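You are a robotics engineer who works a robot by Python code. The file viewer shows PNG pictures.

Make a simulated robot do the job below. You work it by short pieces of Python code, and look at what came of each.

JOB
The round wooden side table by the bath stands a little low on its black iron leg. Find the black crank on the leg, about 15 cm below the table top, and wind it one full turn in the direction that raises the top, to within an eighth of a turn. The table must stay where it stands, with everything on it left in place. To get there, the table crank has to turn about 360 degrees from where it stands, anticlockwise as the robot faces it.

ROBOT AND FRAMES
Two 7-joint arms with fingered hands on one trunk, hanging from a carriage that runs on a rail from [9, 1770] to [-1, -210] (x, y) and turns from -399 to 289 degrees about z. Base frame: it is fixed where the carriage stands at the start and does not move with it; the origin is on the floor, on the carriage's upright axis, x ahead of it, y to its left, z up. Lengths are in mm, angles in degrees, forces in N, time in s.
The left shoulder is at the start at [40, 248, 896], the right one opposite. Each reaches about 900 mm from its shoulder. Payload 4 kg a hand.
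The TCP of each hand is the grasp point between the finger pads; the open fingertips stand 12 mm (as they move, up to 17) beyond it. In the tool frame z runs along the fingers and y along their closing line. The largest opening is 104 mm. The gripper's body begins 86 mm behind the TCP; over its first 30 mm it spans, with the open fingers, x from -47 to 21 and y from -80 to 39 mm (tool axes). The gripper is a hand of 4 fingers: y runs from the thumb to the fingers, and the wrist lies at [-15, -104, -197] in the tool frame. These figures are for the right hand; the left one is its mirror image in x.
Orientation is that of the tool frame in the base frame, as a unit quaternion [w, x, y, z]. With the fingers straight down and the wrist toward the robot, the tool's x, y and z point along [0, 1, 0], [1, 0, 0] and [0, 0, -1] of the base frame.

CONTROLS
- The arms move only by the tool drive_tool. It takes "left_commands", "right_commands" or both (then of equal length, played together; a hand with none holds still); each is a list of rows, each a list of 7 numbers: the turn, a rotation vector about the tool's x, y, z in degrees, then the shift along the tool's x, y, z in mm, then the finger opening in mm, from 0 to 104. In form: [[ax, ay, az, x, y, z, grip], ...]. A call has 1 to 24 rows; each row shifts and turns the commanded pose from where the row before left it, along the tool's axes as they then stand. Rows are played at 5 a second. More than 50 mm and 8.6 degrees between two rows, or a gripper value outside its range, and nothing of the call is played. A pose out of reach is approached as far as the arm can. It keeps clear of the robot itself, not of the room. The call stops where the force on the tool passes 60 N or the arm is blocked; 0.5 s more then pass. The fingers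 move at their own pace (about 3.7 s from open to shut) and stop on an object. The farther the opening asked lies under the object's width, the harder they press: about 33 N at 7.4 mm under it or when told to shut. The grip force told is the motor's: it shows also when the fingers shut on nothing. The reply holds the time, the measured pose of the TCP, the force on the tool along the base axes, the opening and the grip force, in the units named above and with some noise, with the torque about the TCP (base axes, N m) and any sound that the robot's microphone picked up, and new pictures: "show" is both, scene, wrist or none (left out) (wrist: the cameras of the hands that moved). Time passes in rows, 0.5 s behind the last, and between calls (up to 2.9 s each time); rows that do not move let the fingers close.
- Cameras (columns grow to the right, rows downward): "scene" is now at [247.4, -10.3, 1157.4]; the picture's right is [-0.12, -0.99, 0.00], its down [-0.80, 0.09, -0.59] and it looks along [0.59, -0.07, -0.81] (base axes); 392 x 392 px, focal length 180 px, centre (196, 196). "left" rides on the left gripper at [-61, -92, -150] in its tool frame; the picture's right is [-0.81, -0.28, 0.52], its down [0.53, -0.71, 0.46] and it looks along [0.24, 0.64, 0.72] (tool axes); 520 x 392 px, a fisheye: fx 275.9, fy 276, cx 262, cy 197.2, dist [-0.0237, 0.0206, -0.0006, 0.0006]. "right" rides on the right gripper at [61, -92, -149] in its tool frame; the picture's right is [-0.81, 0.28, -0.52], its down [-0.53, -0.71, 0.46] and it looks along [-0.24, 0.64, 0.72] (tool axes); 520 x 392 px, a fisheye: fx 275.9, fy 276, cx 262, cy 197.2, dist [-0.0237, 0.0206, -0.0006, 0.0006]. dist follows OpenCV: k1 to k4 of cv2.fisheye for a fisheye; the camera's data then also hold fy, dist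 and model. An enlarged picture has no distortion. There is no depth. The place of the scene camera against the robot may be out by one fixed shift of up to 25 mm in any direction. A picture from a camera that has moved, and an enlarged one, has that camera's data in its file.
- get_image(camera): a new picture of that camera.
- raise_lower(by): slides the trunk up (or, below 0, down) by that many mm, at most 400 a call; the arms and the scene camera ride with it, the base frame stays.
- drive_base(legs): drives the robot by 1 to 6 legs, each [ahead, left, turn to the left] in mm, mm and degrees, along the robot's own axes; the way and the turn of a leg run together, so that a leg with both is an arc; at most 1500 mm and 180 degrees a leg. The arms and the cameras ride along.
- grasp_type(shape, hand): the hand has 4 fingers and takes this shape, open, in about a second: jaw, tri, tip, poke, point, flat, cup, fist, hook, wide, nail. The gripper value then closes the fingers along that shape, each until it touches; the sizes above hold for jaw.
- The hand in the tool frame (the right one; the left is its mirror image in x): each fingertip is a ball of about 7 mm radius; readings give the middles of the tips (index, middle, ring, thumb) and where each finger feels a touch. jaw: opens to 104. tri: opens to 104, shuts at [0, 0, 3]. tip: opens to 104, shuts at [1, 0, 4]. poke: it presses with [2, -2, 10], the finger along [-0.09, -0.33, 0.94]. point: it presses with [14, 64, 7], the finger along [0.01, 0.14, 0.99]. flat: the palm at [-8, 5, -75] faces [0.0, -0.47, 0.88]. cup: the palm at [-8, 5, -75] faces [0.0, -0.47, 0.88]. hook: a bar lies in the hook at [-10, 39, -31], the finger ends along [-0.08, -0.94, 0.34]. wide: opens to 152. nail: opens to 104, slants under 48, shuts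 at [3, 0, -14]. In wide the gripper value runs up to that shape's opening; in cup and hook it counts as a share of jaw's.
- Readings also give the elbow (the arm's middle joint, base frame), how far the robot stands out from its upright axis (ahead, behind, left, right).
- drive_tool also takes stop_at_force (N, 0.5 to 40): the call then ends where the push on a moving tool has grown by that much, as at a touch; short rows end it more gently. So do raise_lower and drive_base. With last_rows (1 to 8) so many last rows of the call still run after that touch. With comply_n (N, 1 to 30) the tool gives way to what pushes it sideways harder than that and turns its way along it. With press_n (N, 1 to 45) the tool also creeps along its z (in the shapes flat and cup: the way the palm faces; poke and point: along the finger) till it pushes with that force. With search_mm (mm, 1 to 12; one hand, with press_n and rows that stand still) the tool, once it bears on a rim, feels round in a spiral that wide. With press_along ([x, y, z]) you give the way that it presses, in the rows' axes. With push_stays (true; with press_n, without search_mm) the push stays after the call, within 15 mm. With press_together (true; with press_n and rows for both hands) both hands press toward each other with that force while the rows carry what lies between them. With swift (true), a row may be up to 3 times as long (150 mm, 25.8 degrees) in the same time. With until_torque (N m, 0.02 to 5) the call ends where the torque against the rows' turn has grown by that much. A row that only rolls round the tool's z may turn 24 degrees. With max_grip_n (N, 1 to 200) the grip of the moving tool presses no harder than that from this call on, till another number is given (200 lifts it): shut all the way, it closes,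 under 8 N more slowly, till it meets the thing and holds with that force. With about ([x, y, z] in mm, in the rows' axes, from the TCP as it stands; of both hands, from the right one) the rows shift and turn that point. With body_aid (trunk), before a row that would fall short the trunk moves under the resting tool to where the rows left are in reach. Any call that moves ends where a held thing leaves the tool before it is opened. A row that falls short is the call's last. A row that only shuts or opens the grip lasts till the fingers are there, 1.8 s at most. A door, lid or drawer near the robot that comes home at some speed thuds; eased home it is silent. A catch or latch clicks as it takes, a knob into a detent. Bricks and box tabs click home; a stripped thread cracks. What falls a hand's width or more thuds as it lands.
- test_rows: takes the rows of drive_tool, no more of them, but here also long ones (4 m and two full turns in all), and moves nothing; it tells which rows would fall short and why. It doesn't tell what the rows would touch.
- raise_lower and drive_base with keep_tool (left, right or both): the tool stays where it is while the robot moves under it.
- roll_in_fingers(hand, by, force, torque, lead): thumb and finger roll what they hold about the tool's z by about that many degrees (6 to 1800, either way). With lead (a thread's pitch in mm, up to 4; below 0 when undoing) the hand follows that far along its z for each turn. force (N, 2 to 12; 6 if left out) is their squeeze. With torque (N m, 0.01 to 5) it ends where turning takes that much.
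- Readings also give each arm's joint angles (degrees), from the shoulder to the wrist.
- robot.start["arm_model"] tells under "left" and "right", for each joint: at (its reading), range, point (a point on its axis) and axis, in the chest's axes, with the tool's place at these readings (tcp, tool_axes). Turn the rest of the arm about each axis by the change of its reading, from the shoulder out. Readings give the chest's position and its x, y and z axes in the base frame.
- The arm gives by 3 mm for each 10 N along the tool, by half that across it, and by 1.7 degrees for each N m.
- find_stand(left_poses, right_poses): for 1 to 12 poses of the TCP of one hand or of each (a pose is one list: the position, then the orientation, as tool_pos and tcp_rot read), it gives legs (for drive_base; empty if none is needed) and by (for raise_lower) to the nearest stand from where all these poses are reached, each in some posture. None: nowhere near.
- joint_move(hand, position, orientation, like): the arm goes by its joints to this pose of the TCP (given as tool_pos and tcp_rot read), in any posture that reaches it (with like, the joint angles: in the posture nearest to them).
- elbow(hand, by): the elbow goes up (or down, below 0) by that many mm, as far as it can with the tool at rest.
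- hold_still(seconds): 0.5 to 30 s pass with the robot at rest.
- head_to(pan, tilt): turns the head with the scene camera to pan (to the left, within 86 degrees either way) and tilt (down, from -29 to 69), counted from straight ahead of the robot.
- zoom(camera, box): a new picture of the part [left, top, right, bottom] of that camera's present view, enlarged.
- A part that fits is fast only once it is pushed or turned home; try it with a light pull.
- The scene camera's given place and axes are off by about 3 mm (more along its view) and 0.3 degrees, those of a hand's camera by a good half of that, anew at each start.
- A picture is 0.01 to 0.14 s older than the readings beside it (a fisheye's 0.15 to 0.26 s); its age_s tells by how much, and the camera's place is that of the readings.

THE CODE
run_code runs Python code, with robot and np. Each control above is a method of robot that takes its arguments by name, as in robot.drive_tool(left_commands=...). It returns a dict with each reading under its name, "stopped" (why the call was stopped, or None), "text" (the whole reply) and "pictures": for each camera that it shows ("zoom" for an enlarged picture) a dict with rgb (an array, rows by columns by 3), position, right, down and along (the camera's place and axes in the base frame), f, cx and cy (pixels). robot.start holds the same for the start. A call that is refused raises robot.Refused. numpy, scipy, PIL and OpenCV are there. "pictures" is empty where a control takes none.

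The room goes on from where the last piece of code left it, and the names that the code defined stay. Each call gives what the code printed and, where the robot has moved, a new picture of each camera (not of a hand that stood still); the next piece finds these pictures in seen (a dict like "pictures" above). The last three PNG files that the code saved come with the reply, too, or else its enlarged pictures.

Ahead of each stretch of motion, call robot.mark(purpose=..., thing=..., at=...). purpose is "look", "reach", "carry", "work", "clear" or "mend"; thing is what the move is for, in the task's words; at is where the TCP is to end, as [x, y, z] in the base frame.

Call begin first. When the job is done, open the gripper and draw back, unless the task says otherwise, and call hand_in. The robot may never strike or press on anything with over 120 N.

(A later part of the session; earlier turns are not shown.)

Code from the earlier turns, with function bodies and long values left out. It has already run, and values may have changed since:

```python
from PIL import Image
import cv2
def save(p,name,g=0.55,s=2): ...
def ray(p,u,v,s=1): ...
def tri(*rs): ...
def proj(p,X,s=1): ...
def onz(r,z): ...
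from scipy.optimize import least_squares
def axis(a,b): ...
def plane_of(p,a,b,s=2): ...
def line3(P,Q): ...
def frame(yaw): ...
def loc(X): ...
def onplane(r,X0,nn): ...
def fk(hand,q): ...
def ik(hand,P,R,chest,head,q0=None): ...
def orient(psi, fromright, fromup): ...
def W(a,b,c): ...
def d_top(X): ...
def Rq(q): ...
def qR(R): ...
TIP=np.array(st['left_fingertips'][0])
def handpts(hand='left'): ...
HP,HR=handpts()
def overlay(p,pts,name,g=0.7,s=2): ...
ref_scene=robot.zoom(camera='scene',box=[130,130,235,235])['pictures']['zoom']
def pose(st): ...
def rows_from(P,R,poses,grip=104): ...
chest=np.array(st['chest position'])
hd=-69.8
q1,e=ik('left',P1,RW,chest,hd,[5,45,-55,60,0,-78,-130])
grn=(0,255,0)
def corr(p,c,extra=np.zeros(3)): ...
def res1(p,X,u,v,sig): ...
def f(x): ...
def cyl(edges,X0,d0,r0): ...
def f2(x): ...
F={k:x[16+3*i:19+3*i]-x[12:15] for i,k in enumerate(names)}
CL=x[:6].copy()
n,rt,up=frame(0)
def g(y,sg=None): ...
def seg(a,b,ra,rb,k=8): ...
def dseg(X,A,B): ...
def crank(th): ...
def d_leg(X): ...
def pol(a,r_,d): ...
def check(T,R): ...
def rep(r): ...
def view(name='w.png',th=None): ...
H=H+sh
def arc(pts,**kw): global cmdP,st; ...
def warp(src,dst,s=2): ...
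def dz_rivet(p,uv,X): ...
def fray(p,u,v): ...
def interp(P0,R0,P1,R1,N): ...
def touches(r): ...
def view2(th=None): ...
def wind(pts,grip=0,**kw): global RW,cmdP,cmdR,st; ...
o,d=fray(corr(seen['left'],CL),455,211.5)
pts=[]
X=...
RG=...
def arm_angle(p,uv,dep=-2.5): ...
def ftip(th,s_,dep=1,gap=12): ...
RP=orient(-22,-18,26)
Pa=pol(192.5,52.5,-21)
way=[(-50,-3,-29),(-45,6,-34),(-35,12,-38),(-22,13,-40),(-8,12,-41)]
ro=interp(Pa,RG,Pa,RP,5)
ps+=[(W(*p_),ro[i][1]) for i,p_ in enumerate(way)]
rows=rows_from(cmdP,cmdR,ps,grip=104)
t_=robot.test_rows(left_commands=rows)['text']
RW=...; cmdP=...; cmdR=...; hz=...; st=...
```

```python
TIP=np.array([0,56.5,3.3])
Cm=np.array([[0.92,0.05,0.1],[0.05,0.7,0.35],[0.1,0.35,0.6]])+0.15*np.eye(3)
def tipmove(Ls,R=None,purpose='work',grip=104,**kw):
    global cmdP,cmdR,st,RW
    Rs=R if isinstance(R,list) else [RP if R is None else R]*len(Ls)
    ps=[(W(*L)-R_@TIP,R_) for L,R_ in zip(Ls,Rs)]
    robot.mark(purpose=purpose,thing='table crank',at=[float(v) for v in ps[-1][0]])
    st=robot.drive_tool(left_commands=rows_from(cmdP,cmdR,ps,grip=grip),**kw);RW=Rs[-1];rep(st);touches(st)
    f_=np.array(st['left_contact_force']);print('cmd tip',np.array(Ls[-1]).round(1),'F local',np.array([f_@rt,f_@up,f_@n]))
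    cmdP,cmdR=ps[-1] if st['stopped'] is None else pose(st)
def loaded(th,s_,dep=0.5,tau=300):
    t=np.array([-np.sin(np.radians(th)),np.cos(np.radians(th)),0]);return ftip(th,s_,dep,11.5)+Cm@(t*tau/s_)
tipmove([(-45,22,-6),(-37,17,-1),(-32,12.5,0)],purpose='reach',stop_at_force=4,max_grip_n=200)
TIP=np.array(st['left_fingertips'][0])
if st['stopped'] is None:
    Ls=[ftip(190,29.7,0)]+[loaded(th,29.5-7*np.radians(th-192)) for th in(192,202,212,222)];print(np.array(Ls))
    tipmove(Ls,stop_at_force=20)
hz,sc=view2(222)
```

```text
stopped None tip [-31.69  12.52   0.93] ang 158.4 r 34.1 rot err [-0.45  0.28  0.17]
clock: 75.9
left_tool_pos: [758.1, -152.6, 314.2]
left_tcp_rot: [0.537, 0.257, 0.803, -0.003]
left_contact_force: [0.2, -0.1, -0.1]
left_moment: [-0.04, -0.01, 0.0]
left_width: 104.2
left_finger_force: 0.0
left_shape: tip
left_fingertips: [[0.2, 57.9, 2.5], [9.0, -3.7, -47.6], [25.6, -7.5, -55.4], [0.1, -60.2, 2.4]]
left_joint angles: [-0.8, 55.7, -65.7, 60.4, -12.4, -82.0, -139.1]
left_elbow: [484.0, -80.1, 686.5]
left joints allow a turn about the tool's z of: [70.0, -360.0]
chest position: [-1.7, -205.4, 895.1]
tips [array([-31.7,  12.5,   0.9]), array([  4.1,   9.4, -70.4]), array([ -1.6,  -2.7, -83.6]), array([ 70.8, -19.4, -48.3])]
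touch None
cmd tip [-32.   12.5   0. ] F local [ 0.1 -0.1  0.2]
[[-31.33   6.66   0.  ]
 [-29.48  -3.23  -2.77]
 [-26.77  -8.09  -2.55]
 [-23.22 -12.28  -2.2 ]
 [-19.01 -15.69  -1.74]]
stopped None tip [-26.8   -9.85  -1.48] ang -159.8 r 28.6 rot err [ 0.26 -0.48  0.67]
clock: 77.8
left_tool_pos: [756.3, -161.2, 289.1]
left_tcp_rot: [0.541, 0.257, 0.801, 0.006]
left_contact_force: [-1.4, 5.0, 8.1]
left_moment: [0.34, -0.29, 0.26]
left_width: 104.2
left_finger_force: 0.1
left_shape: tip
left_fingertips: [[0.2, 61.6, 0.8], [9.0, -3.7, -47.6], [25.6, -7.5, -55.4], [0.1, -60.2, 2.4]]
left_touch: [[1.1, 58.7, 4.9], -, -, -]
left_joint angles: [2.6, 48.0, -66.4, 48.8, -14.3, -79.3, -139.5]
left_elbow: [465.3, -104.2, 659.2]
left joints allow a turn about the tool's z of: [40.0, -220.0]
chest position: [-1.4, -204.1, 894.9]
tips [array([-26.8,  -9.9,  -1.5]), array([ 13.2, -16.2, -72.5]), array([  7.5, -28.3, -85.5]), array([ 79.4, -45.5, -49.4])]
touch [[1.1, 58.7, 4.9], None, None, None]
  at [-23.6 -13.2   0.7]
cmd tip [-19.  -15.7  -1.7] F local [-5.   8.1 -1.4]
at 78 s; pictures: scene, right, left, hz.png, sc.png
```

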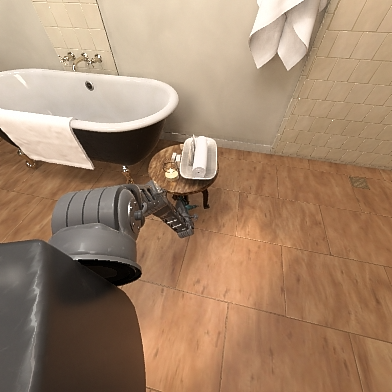

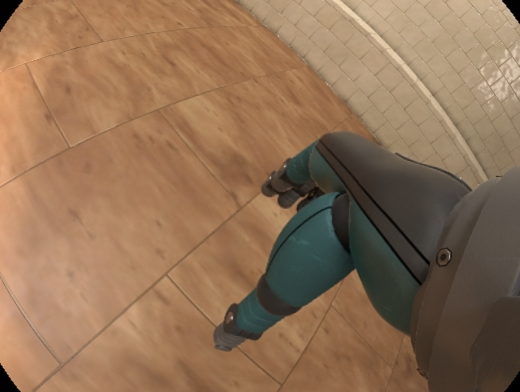

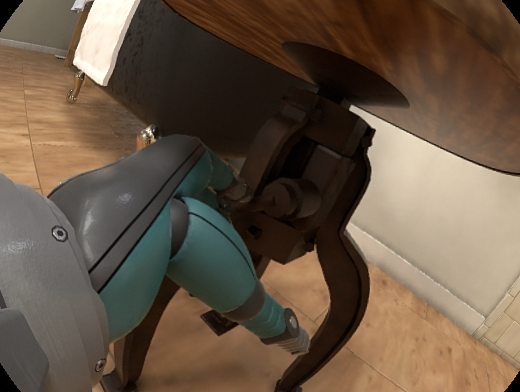

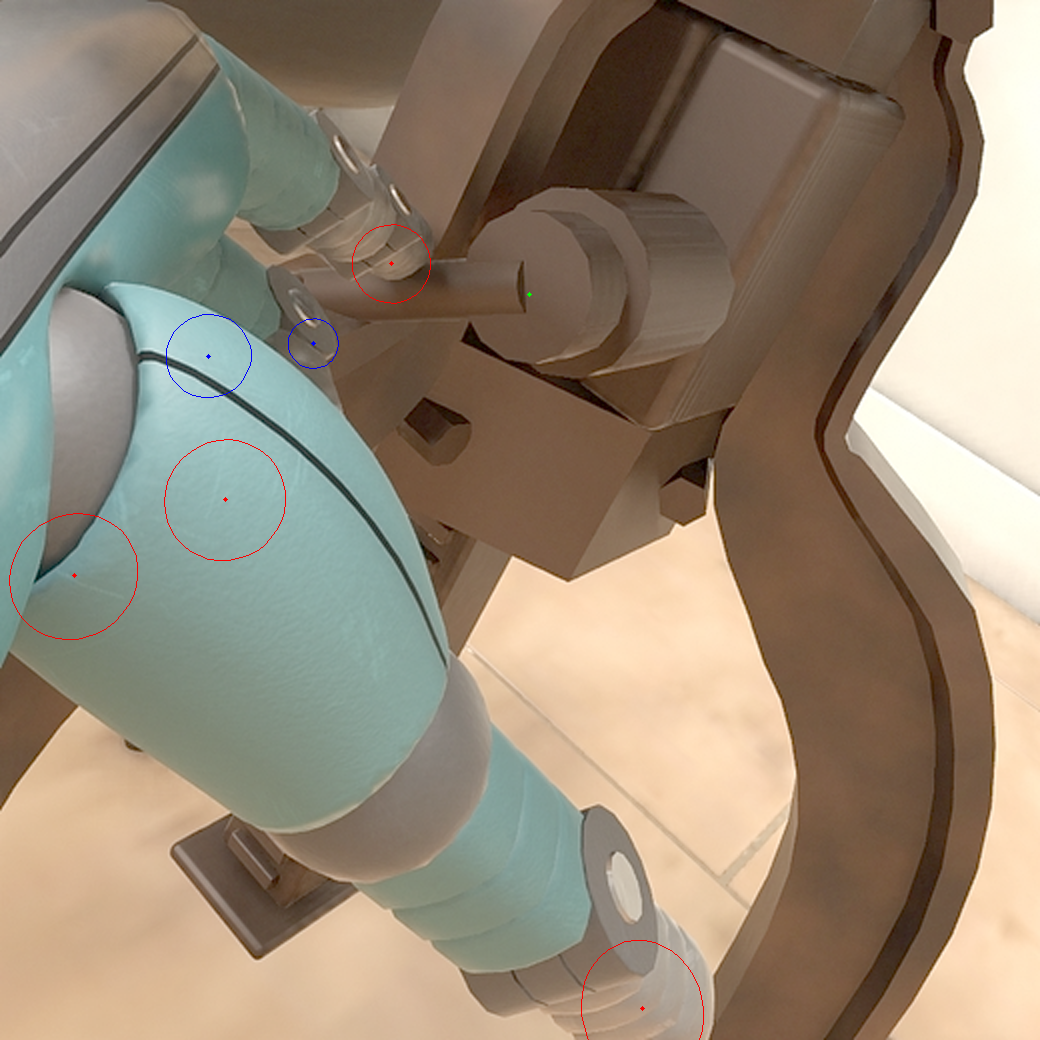

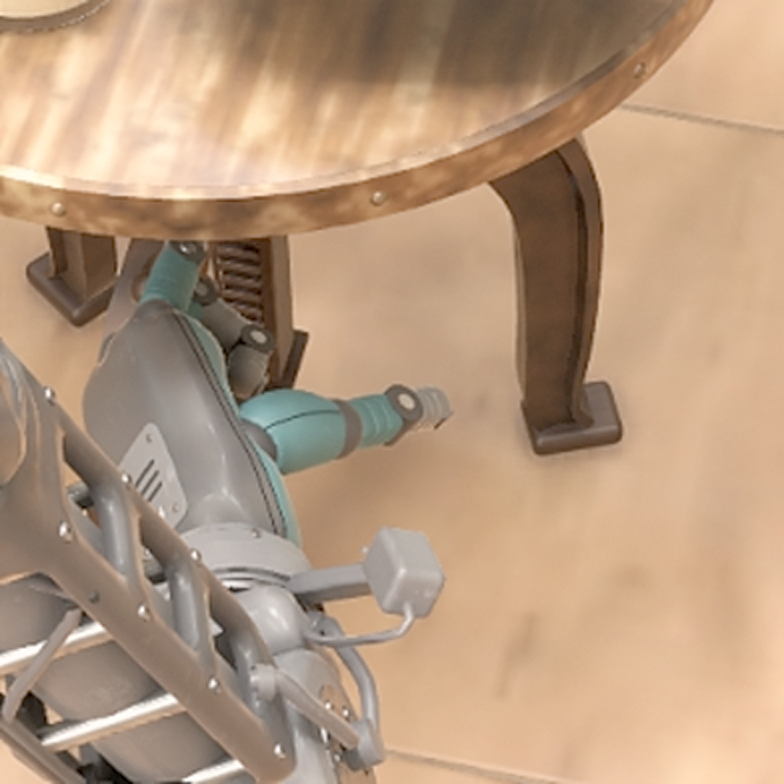

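```python
def fit_theta(p,uvs,th0):
    # points on the middle line of the arm's picture; first one is the hub's middle
    o,d=ray(p,*uvs[0],2);shf=(o+d*((H-o)@d))-H
    def g_(th):
        O,E,B=crank(th[0]);dd=(E-O)/52.4;r_=[]
        for uv in uvs[1:]:
            o,d=ray(p,*uv,2);m=np.cross(dd,d);r_.append((O+shf-o)@m/np.linalg.norm(m))
        return r_
    return least_squares(g_,[th0]).x[0],shf
print(fit_theta(hz,[(528,287),(440,289),(380,291)],215))
yl=np.array([RP[:,1]@rt,RP[:,1]@up,0]);Cm=Cm+0.3*np.outer(yl,yl)
def loaded(th,s_,dep=0.5,tau=270):
    t=np.array([-np.sin(np.radians(th)),np.cos(np.radians(th)),0]);return ftip(th,s_,dep,6.5)+Cm@(t*tau/s_+[0,0,1.5])
print('model of now',loaded(212,28,-1.5))
Ls=[loaded(*v) for v in((224,26.3,0),(236,24.8,0.5),(248,23.8,1.5),(260,23.2,2.5),(272,23,2.5),(282,23,2.5))];print(np.array(Ls))
tipmove(Ls,stop_at_force=14)
hz,sc=view2(280)
```

```text
(np.float64(212.6460994944561), array([-0.04,  0.75,  0.95]))
model of now [-20.24 -16.06  -2.73]
[[-13.89 -19.68  -0.75]
 [ -7.29 -21.92   0.4 ]
 [ -1.08 -23.06   2.19]
 [  4.6  -23.22   4.06]
 [  9.63 -22.6    4.94]
 [ 13.38 -21.45   5.63]]
stopped None tip [ 11.28 -29.78  -1.75] ang -69.2 r 31.8 rot err [-0.46  0.47  1.34]
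clock: 80.1
left_tool_pos: [757.3, -187.8, 277.4]
left_tcp_rot: [0.536, 0.249, 0.807, 0.002]
left_contact_force: [-6.1, 9.7, -2.6]
left_moment: [-0.18, 0.01, 0.5]
left_width: 100.0
left_finger_force: 0.1
left_shape: tip
left_fingertips: [[1.8, 48.8, 6.2], [9.0, -3.7, -47.6], [25.6, -7.5, -55.4], [0.1, -60.2, 2.4]]
left_touch: [[-2.4, 48.2, 6.7], -, -, -]
left_joint angles: [6.6, 44.2, -66.1, 43.4, -14.3, -76.8, -141.7]
left_elbow: [452.4, -125.8, 645.4]
left joints allow a turn about the tool's z of: [30.0, -220.0]
chest position: [-2.7, -201.4, 896.4]
tips [array([ 11.3, -29.8,  -1.7]), array([ 40.2, -27.3, -71.5]), array([ 34.8, -39.3, -84.7]), array([106.5, -56.1, -48.1])]
touch [[-2.4, 48.2, 6.7], None, None, None]
  at [ 13.6 -26.5  -0.3]
cmd tip [ 13.4 -21.5   5.6] F local [-9.7 -2.6 -6.1]
at 80 s; pictures: scene, right, left, hz.png, sc.png
```

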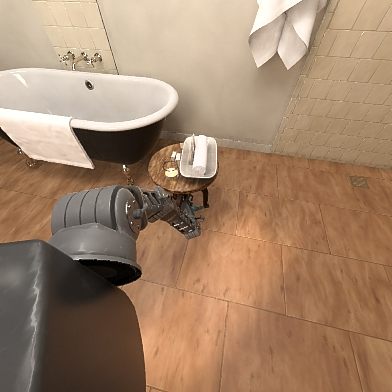

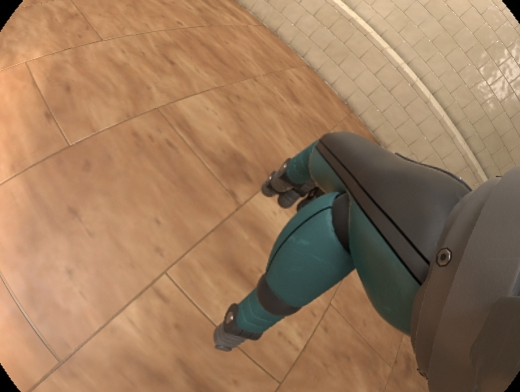

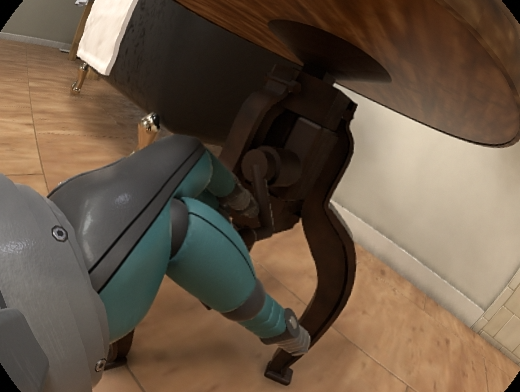

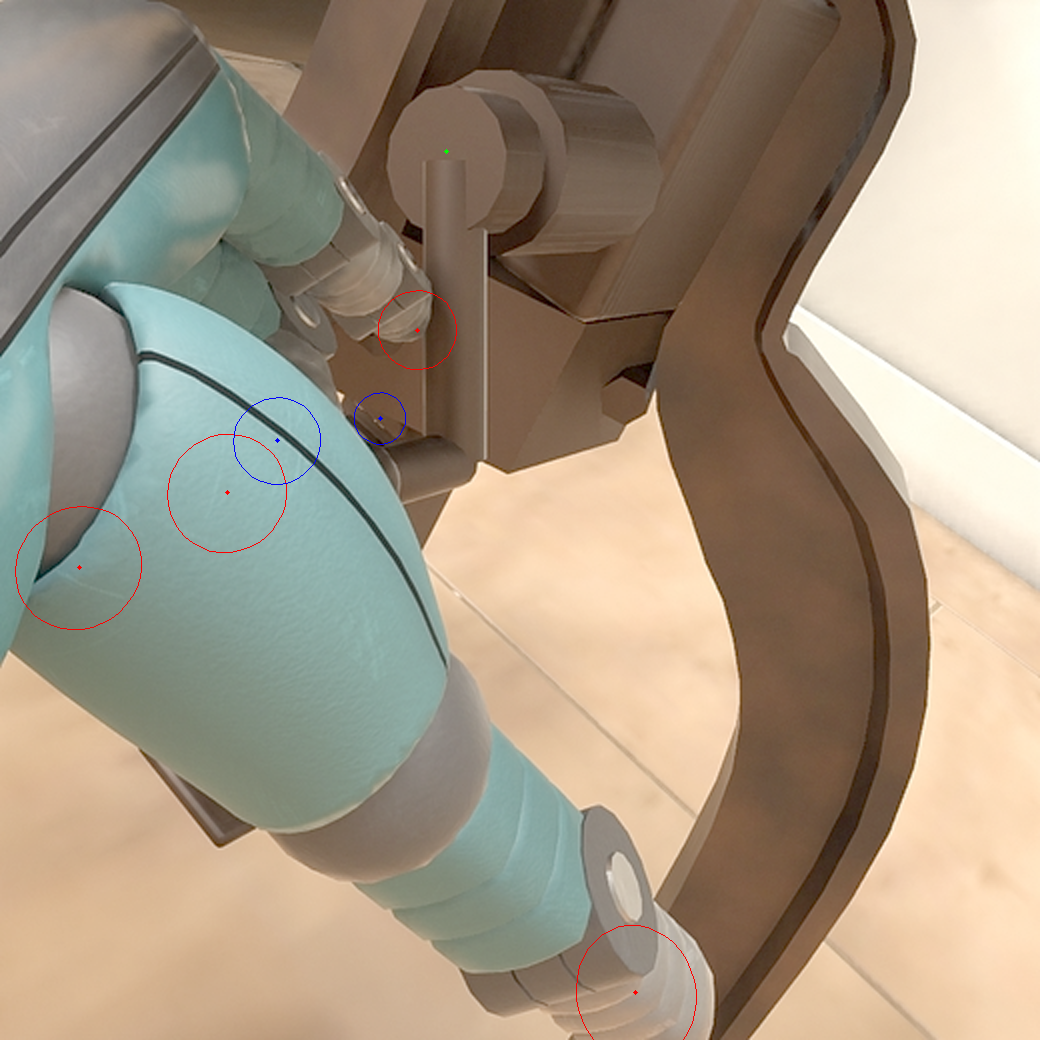

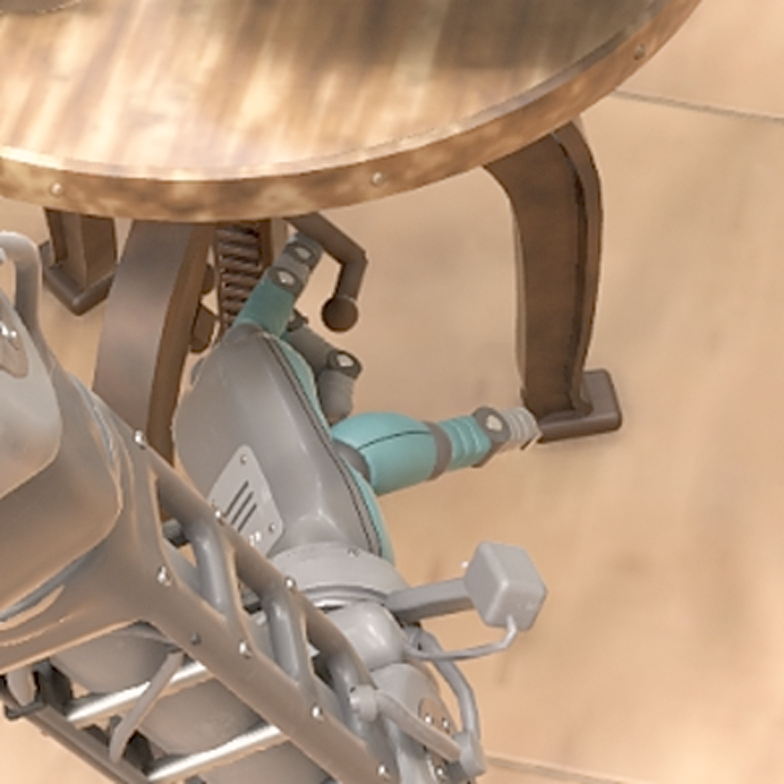

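```python
th_now,_=fit_theta(hz,[(447,159),(457,260),(455,420)],305);print(th_now)
Rs=[orient(-22+42*t,-18-7*t,26-14*t) for t in np.linspace(0,1,8)[1:]];Rs+= [Rs[-1]]*2
Ls=[ftip(th_now,26,4,9),ftip(th_now,27.5,4,12),ftip(th_now,29,4.5,11),ftip(th_now,29,6,4),ftip(th_now+4,29,7.5,0),ftip(th_now+12,28.3,8,0),ftip(327,27.6,8,0),ftip(335,27,8,-0.5),ftip(342,26.5,8,-1)]
for L,R,th in zip(Ls,Rs,[th_now]*4+[th_now+4,th_now+12,327,335,342]): print(L.round(1),check(W(*ftip(th,28,4,12.5)),R).round(1))
t_=robot.test_rows(left_commands=rows_from(cmdP,cmdR,[(W(*L)-R@TIP,R) for L,R in zip(Ls,Rs)]))['text'];print(t_)
if t_.startswith('every') and min(check(W(*ftip(th,28,4,12.5)),R)[2] for R,th in zip(Rs[-3:],(327,335,342)))>2:
    tipmove(Ls,R=Rs,stop_at_force=16)
    hz,sc=view2(342.1)
```

```text
299.3505319854526
[  4.9 -27.1   4. ] [-55.7  18.3   7.9   7.   22.3  85.6]
[  3.  -29.9   4. ] [-55.7  18.8   8.4   6.8  22.2  76.6]
[  4.6 -30.7   4.5] [-55.7  19.3   9.3   6.5  22.2  67.8]
[ 10.7 -27.2   6. ] [-56.2  19.8  10.6   6.3  22.1  59.2]
[ 15.9 -24.2   7.5] [-52.2  19.9  11.    6.2  24.1  51.9]
[ 18.7 -21.2   8. ] [-43.7  19.8  10.3   6.2  28.   46. ]
[ 23.1 -15.    8. ] [-27.1  18.7   7.5   6.6  35.2  41.9]
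[ 24.7 -11.    8. ] [-18.6  17.5   5.5   7.   38.8  43.2]
[25.5 -7.2  8. ] [-11.6  16.3   4.4   7.5  41.5  44.3]
every row is in reach
left fingertips at the last pose, as now bent (base frame): [[791.0, -172.0, 313.0], [725.0, -197.0, 334.0], [711.0, -200.0, 322.0], [753.0, -262.0, 354.0]]
stopped None tip [28.82 -9.6  -1.6 ] ang -18.4 r 30.4 rot err [-0.61  1.26  0.65]
clock: 83.6
left_tool_pos: [762.8, -204.0, 327.1]
left_tcp_rot: [0.576, 0.007, 0.776, -0.257]
left_contact_force: [-5.0, 3.7, -9.9]
left_moment: [-0.28, 0.3, 0.27]
left_width: 100.0
left_finger_force: 0.2
left_shape: tip
left_fingertips: [[0.5, 49.0, 4.6], [9.0, -3.7, -47.6], [25.6, -7.5, -55.4], [0.1, -60.2, 2.4]]
left_touch: [[-4.3, 47.5, 6.0], -, -, -]
left_joint angles: [-2.9, 59.8, -56.4, 69.2, -11.5, -70.8, -108.5]
left_elbow: [498.9, -74.6, 710.8]
left joints allow a turn about the tool's z of: [60.0, -80.0]
chest position: [-4.9, -204.4, 895.9]
tips [array([28.8, -9.6, -1.6]), array([ 55.7,  14. , -67.1]), array([ 60.6,   2.2, -80.8]), array([122.6,  33.9, -36.9])]
touch [[-4.3, 47.5, 6.0], None, None, None]
  at [29.3 -5.   0.8]
cmd tip [25.5 -7.2  8. ] F local [-3.7 -9.9 -5. ]
at 84 s; pictures: scene, left, hz.png, sc.png
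```

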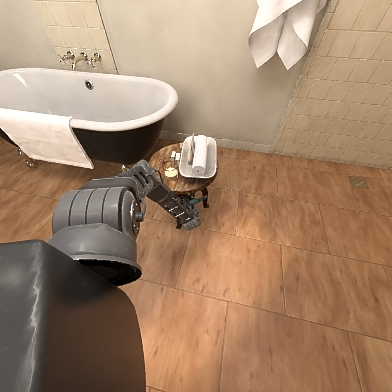

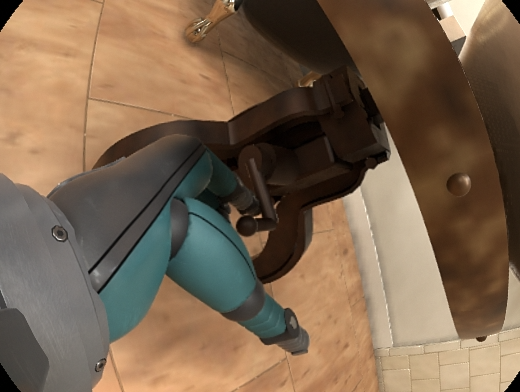

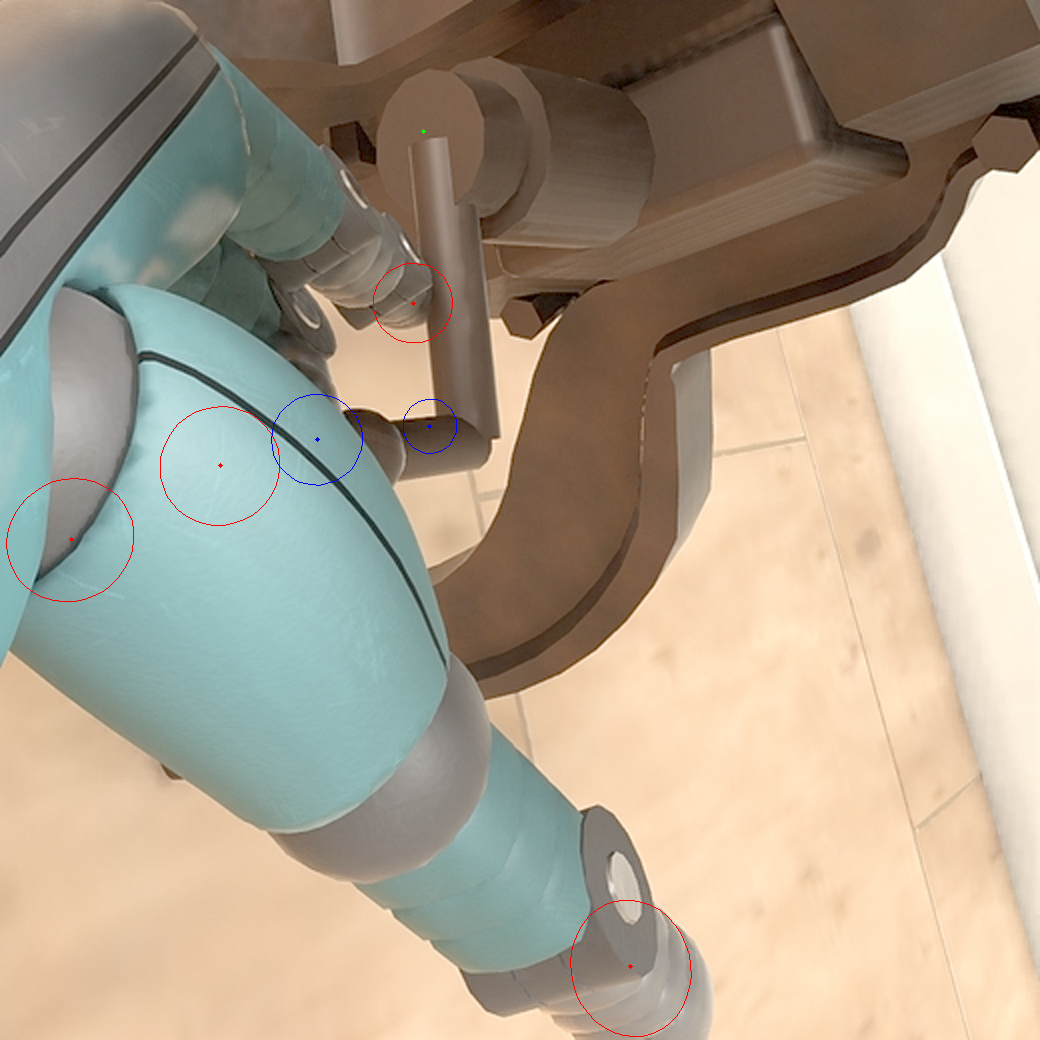

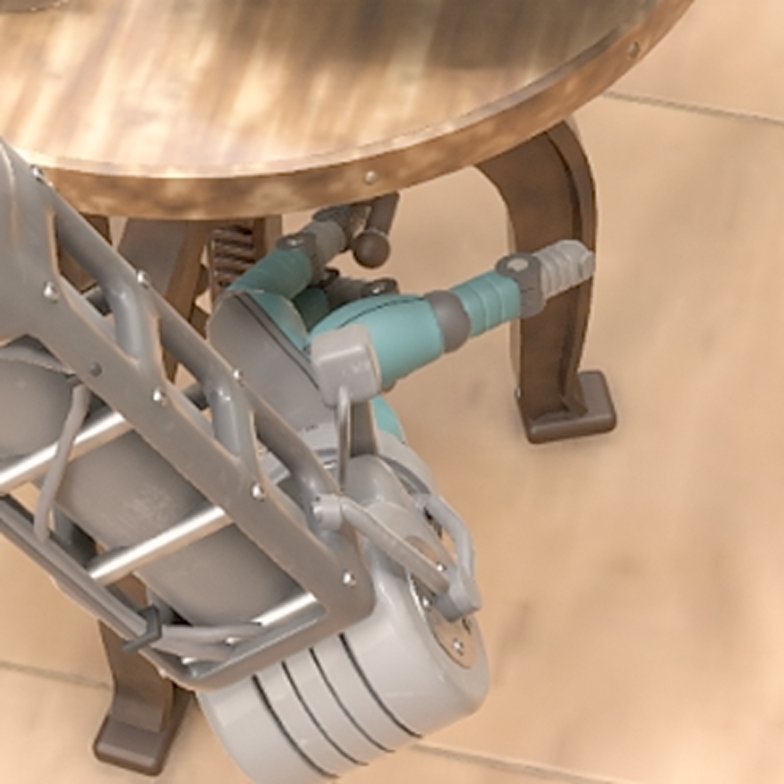

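```python
print(fit_theta(hz,[(431,138),(453,250),(463,380)],348))
Rl=Rs[-1];Re=orient(5,-15,18);ro=interp(cmdP,Rl,cmdP,Re,5)
Ls=[(23,-15,2),(20,-24,-6),(18,-28,-28),(18,-29,-62),(19,-29,-100),(21,-29,-138),(23,-29,-170)]
Rr_=[Rl,Rl]+[r_[1] for r_ in ro]
for L,R in zip(Ls,Rr_): X=W(*L)+(HP-TIP)@R.T;print(L,(d_top(X)-HR).min().round(),(d_leg(X)-HR).min().round())
t_=robot.test_rows(left_commands=rows_from(cmdP,cmdR,[(W(*L)-R@TIP,R) for L,R in zip(Ls,Rr_)]))['text'];print(t_)
if t_.startswith('every'):
    tipmove(Ls,R=Rr_,purpose='clear')
    fin=corr(robot.zoom(camera='left',box=[270,150,370,250])['pictures']['zoom'],CL)
    overlay(fin,[(H,0,grn),(F['kR'],0,grn),(crank(-17.9)[2],7.3,(0,0,255))],'fin.png',0.55)
    fs=robot.zoom(camera='scene',box=[130,130,235,235])['pictures']['zoom']
    Image.fromarray(cv2.resize(np.hstack([ref_scene['rgb'],fs['rgb']]),None,fx=2,fy=2,interpolation=cv2.INTER_CUBIC)).save('fs.png')
```

```text
(np.float64(350.0996295022886), array([ 1.07, -1.43,  0.54]))
(23, -15, 2) 46.0 39.0
(20, -24, -6) 52.0 36.0
(18, -28, -28) 69.0 39.0
(18, -29, -62) 88.0 49.0
(19, -29, -100) 110.0 68.0
(21, -29, -138) 129.0 97.0
(23, -29, -170) 144.0 125.0
every row is in reach
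left fingertips at the last pose, as now bent (base frame): [[614.0, -172.0, 291.0], [551.0, -207.0, 302.0], [538.0, -209.0, 290.0], [587.0, -272.0, 303.0]]
stopped None tip [  22.71  -29.28 -170.47] ang -52.2 r 37.1 rot err [-0.11  0.28 -0.11]
clock: 86.0
left_tool_pos: [598.5, -214.8, 294.7]
left_tcp_rot: [0.579, 0.054, 0.806, -0.116]
left_contact_force: [0.5, -0.1, 0.7]
left_moment: [0.0, -0.04, 0.02]
left_width: 97.2
left_finger_force: 0.2
left_shape: tip
left_fingertips: [[0.0, 59.7, 1.3], [9.0, -3.7, -47.6], [25.6, -7.5, -55.4], [0.1, -60.2, 2.4]]
left_joint angles: [-2.9, 46.0, -60.4, 75.9, -10.0, -99.3, -119.8]
left_elbow: [446.9, -87.8, 648.2]
left joints allow a turn about the tool's z of: [80.0, -270.0]
chest position: [-0.9, -206.9, 895.4]
tips [array([  22.7,  -29.3, -170.5]), array([  72.3,  -15.1, -232.4]), array([  74.8,  -27.9, -245.8]), array([ 139. ,  -14.8, -196. ])]
touch None
cmd tip [  23  -29 -170] F local [0.1 0.7 0.5]
at 87 s; pictures: scene, right, left, fin.png, fs.png
```

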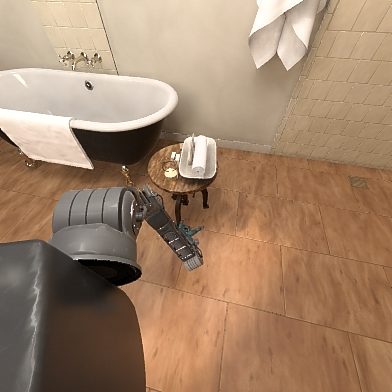

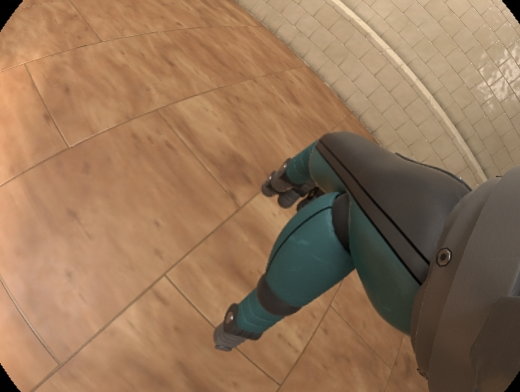

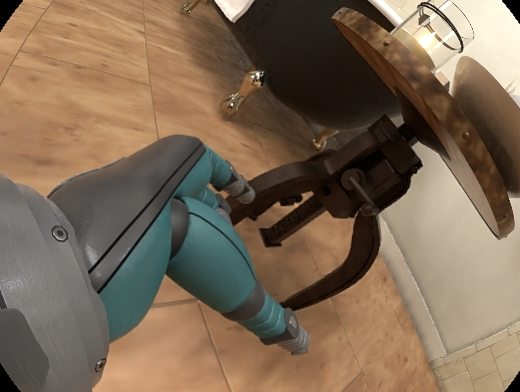

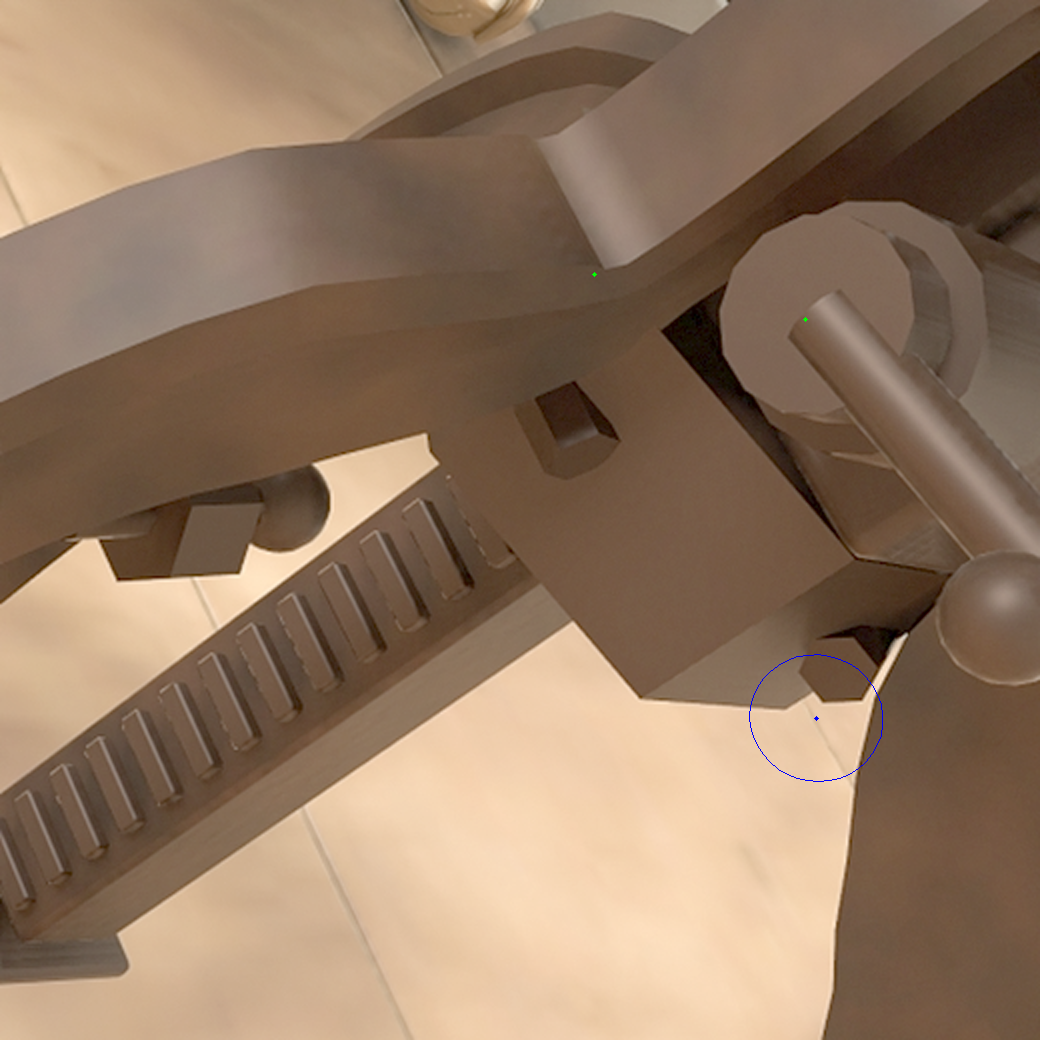

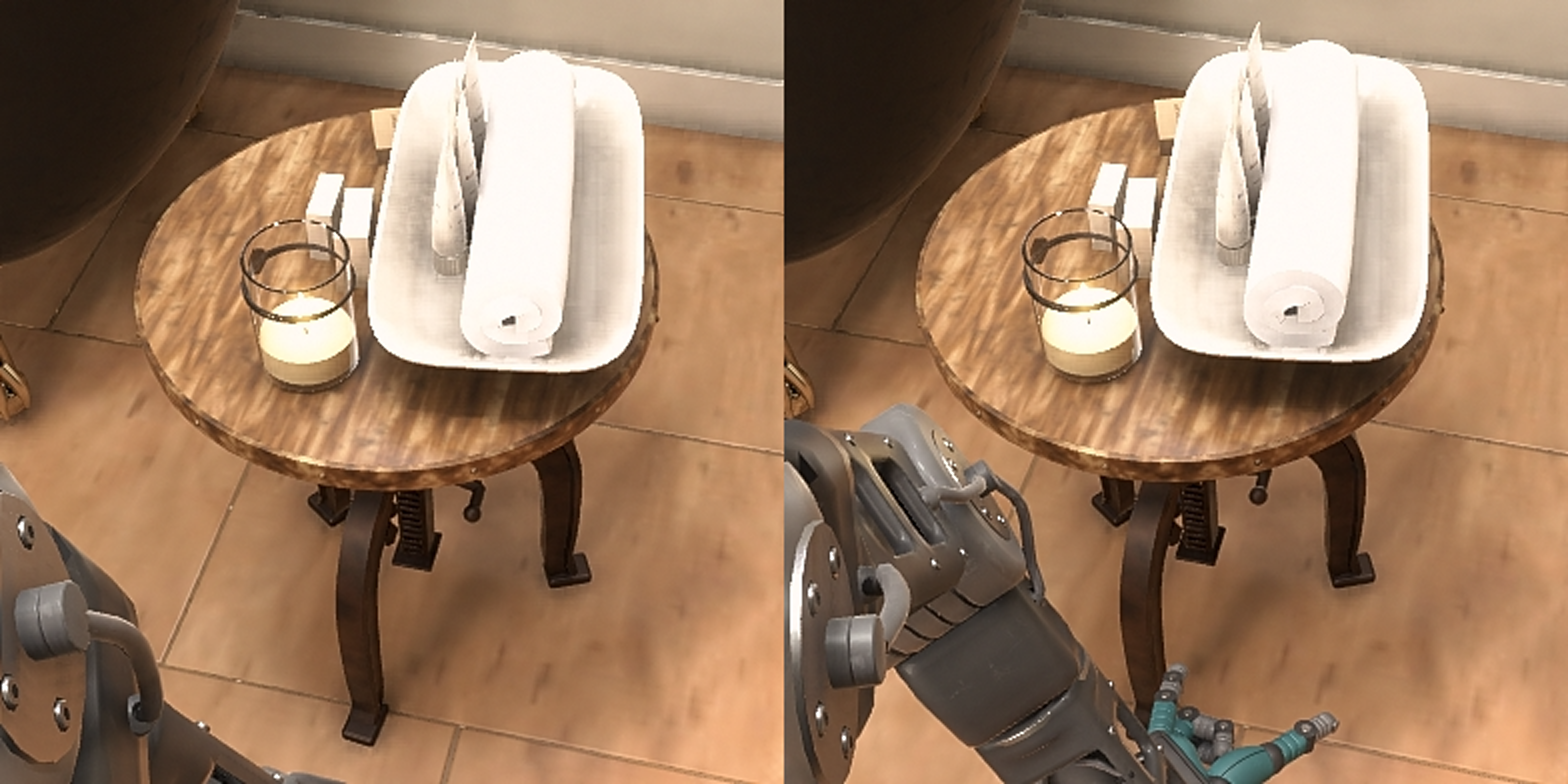

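```python
def ball_angle(p,hubuv,balluv):
    o,d=ray(p,*hubuv,2);shf=(o+d*((H-o)@d))-H
    L=loc(onplane(ray(p,*balluv,2),H+shf-24*n,n)-shf);return np.degrees(np.arctan2(L[1],L[0])),np.hypot(*L[:2]),shf
a_,r_,s_=ball_angle(fin,(817,313),(1009,618));print(a_,r_,s_,'total',360+a_+17.9)
robot.hold_still(seconds=2)
fin2=corr(robot.zoom(camera='left',box=[270,150,370,250])['pictures']['zoom'],CL)
overlay(fin2,[(H+s_,0,grn),(crank(a_)[2]+s_,7.3,(0,0,255))],'fin.png',0.55)
o,d=fray(corr(seen['left'],CL),467,133.5);X=F['riv3'];print('rivet rise',o+d*((X-o)[:2]@d[:2])/(d[:2]@d[:2])-X)
```

```text
7.810844993352426 52.065352307013946 [ 0.48 -0.1   1.52] total 385.7108449933524
rivet rise [-0.22  0.88 11.17]
at 91 s; pictures: scene, fin.png
```

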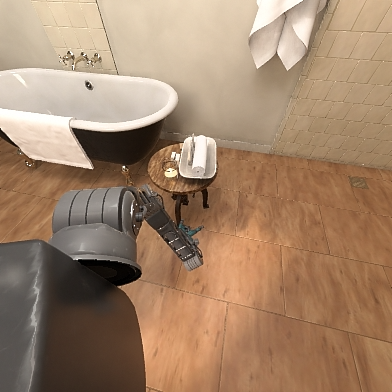

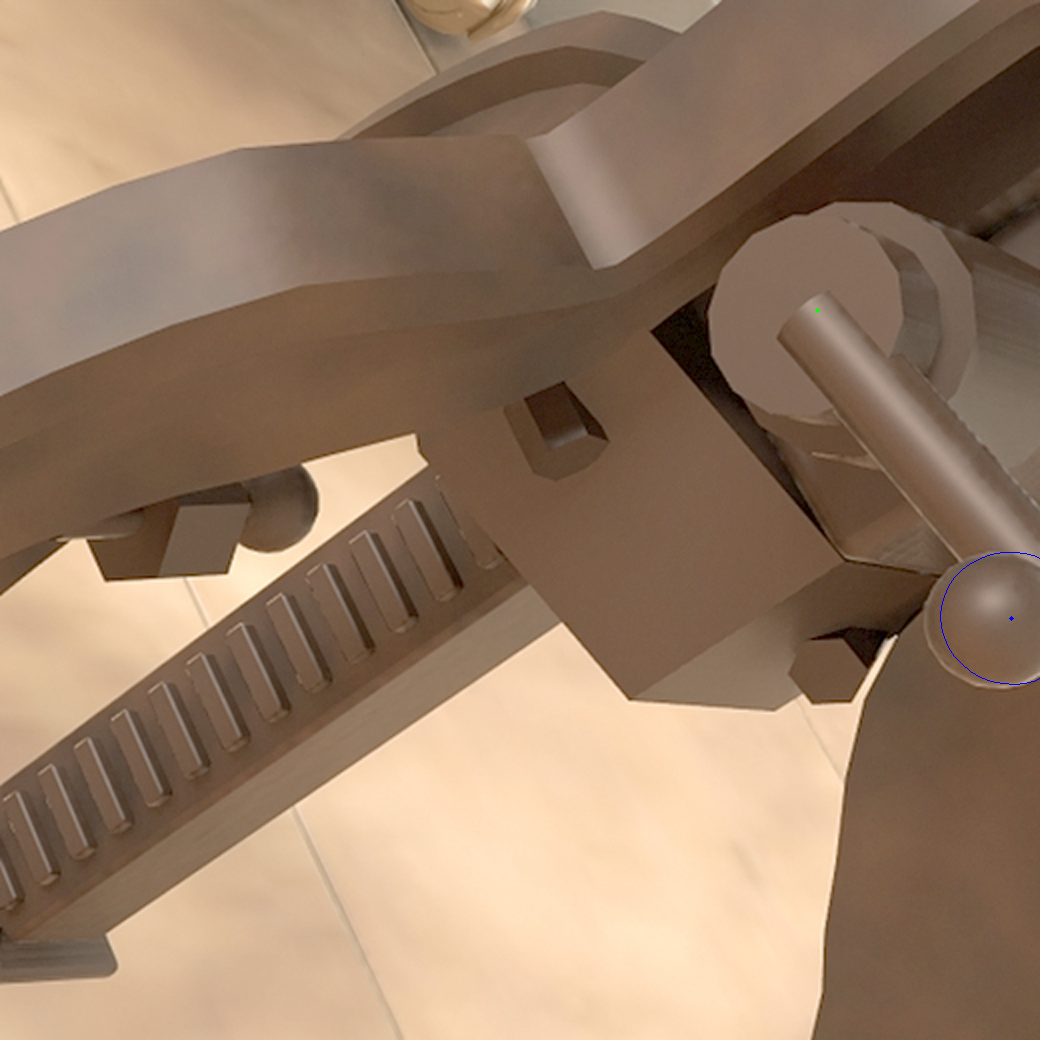

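Request:
hand_in()

```text
Handed in.
```

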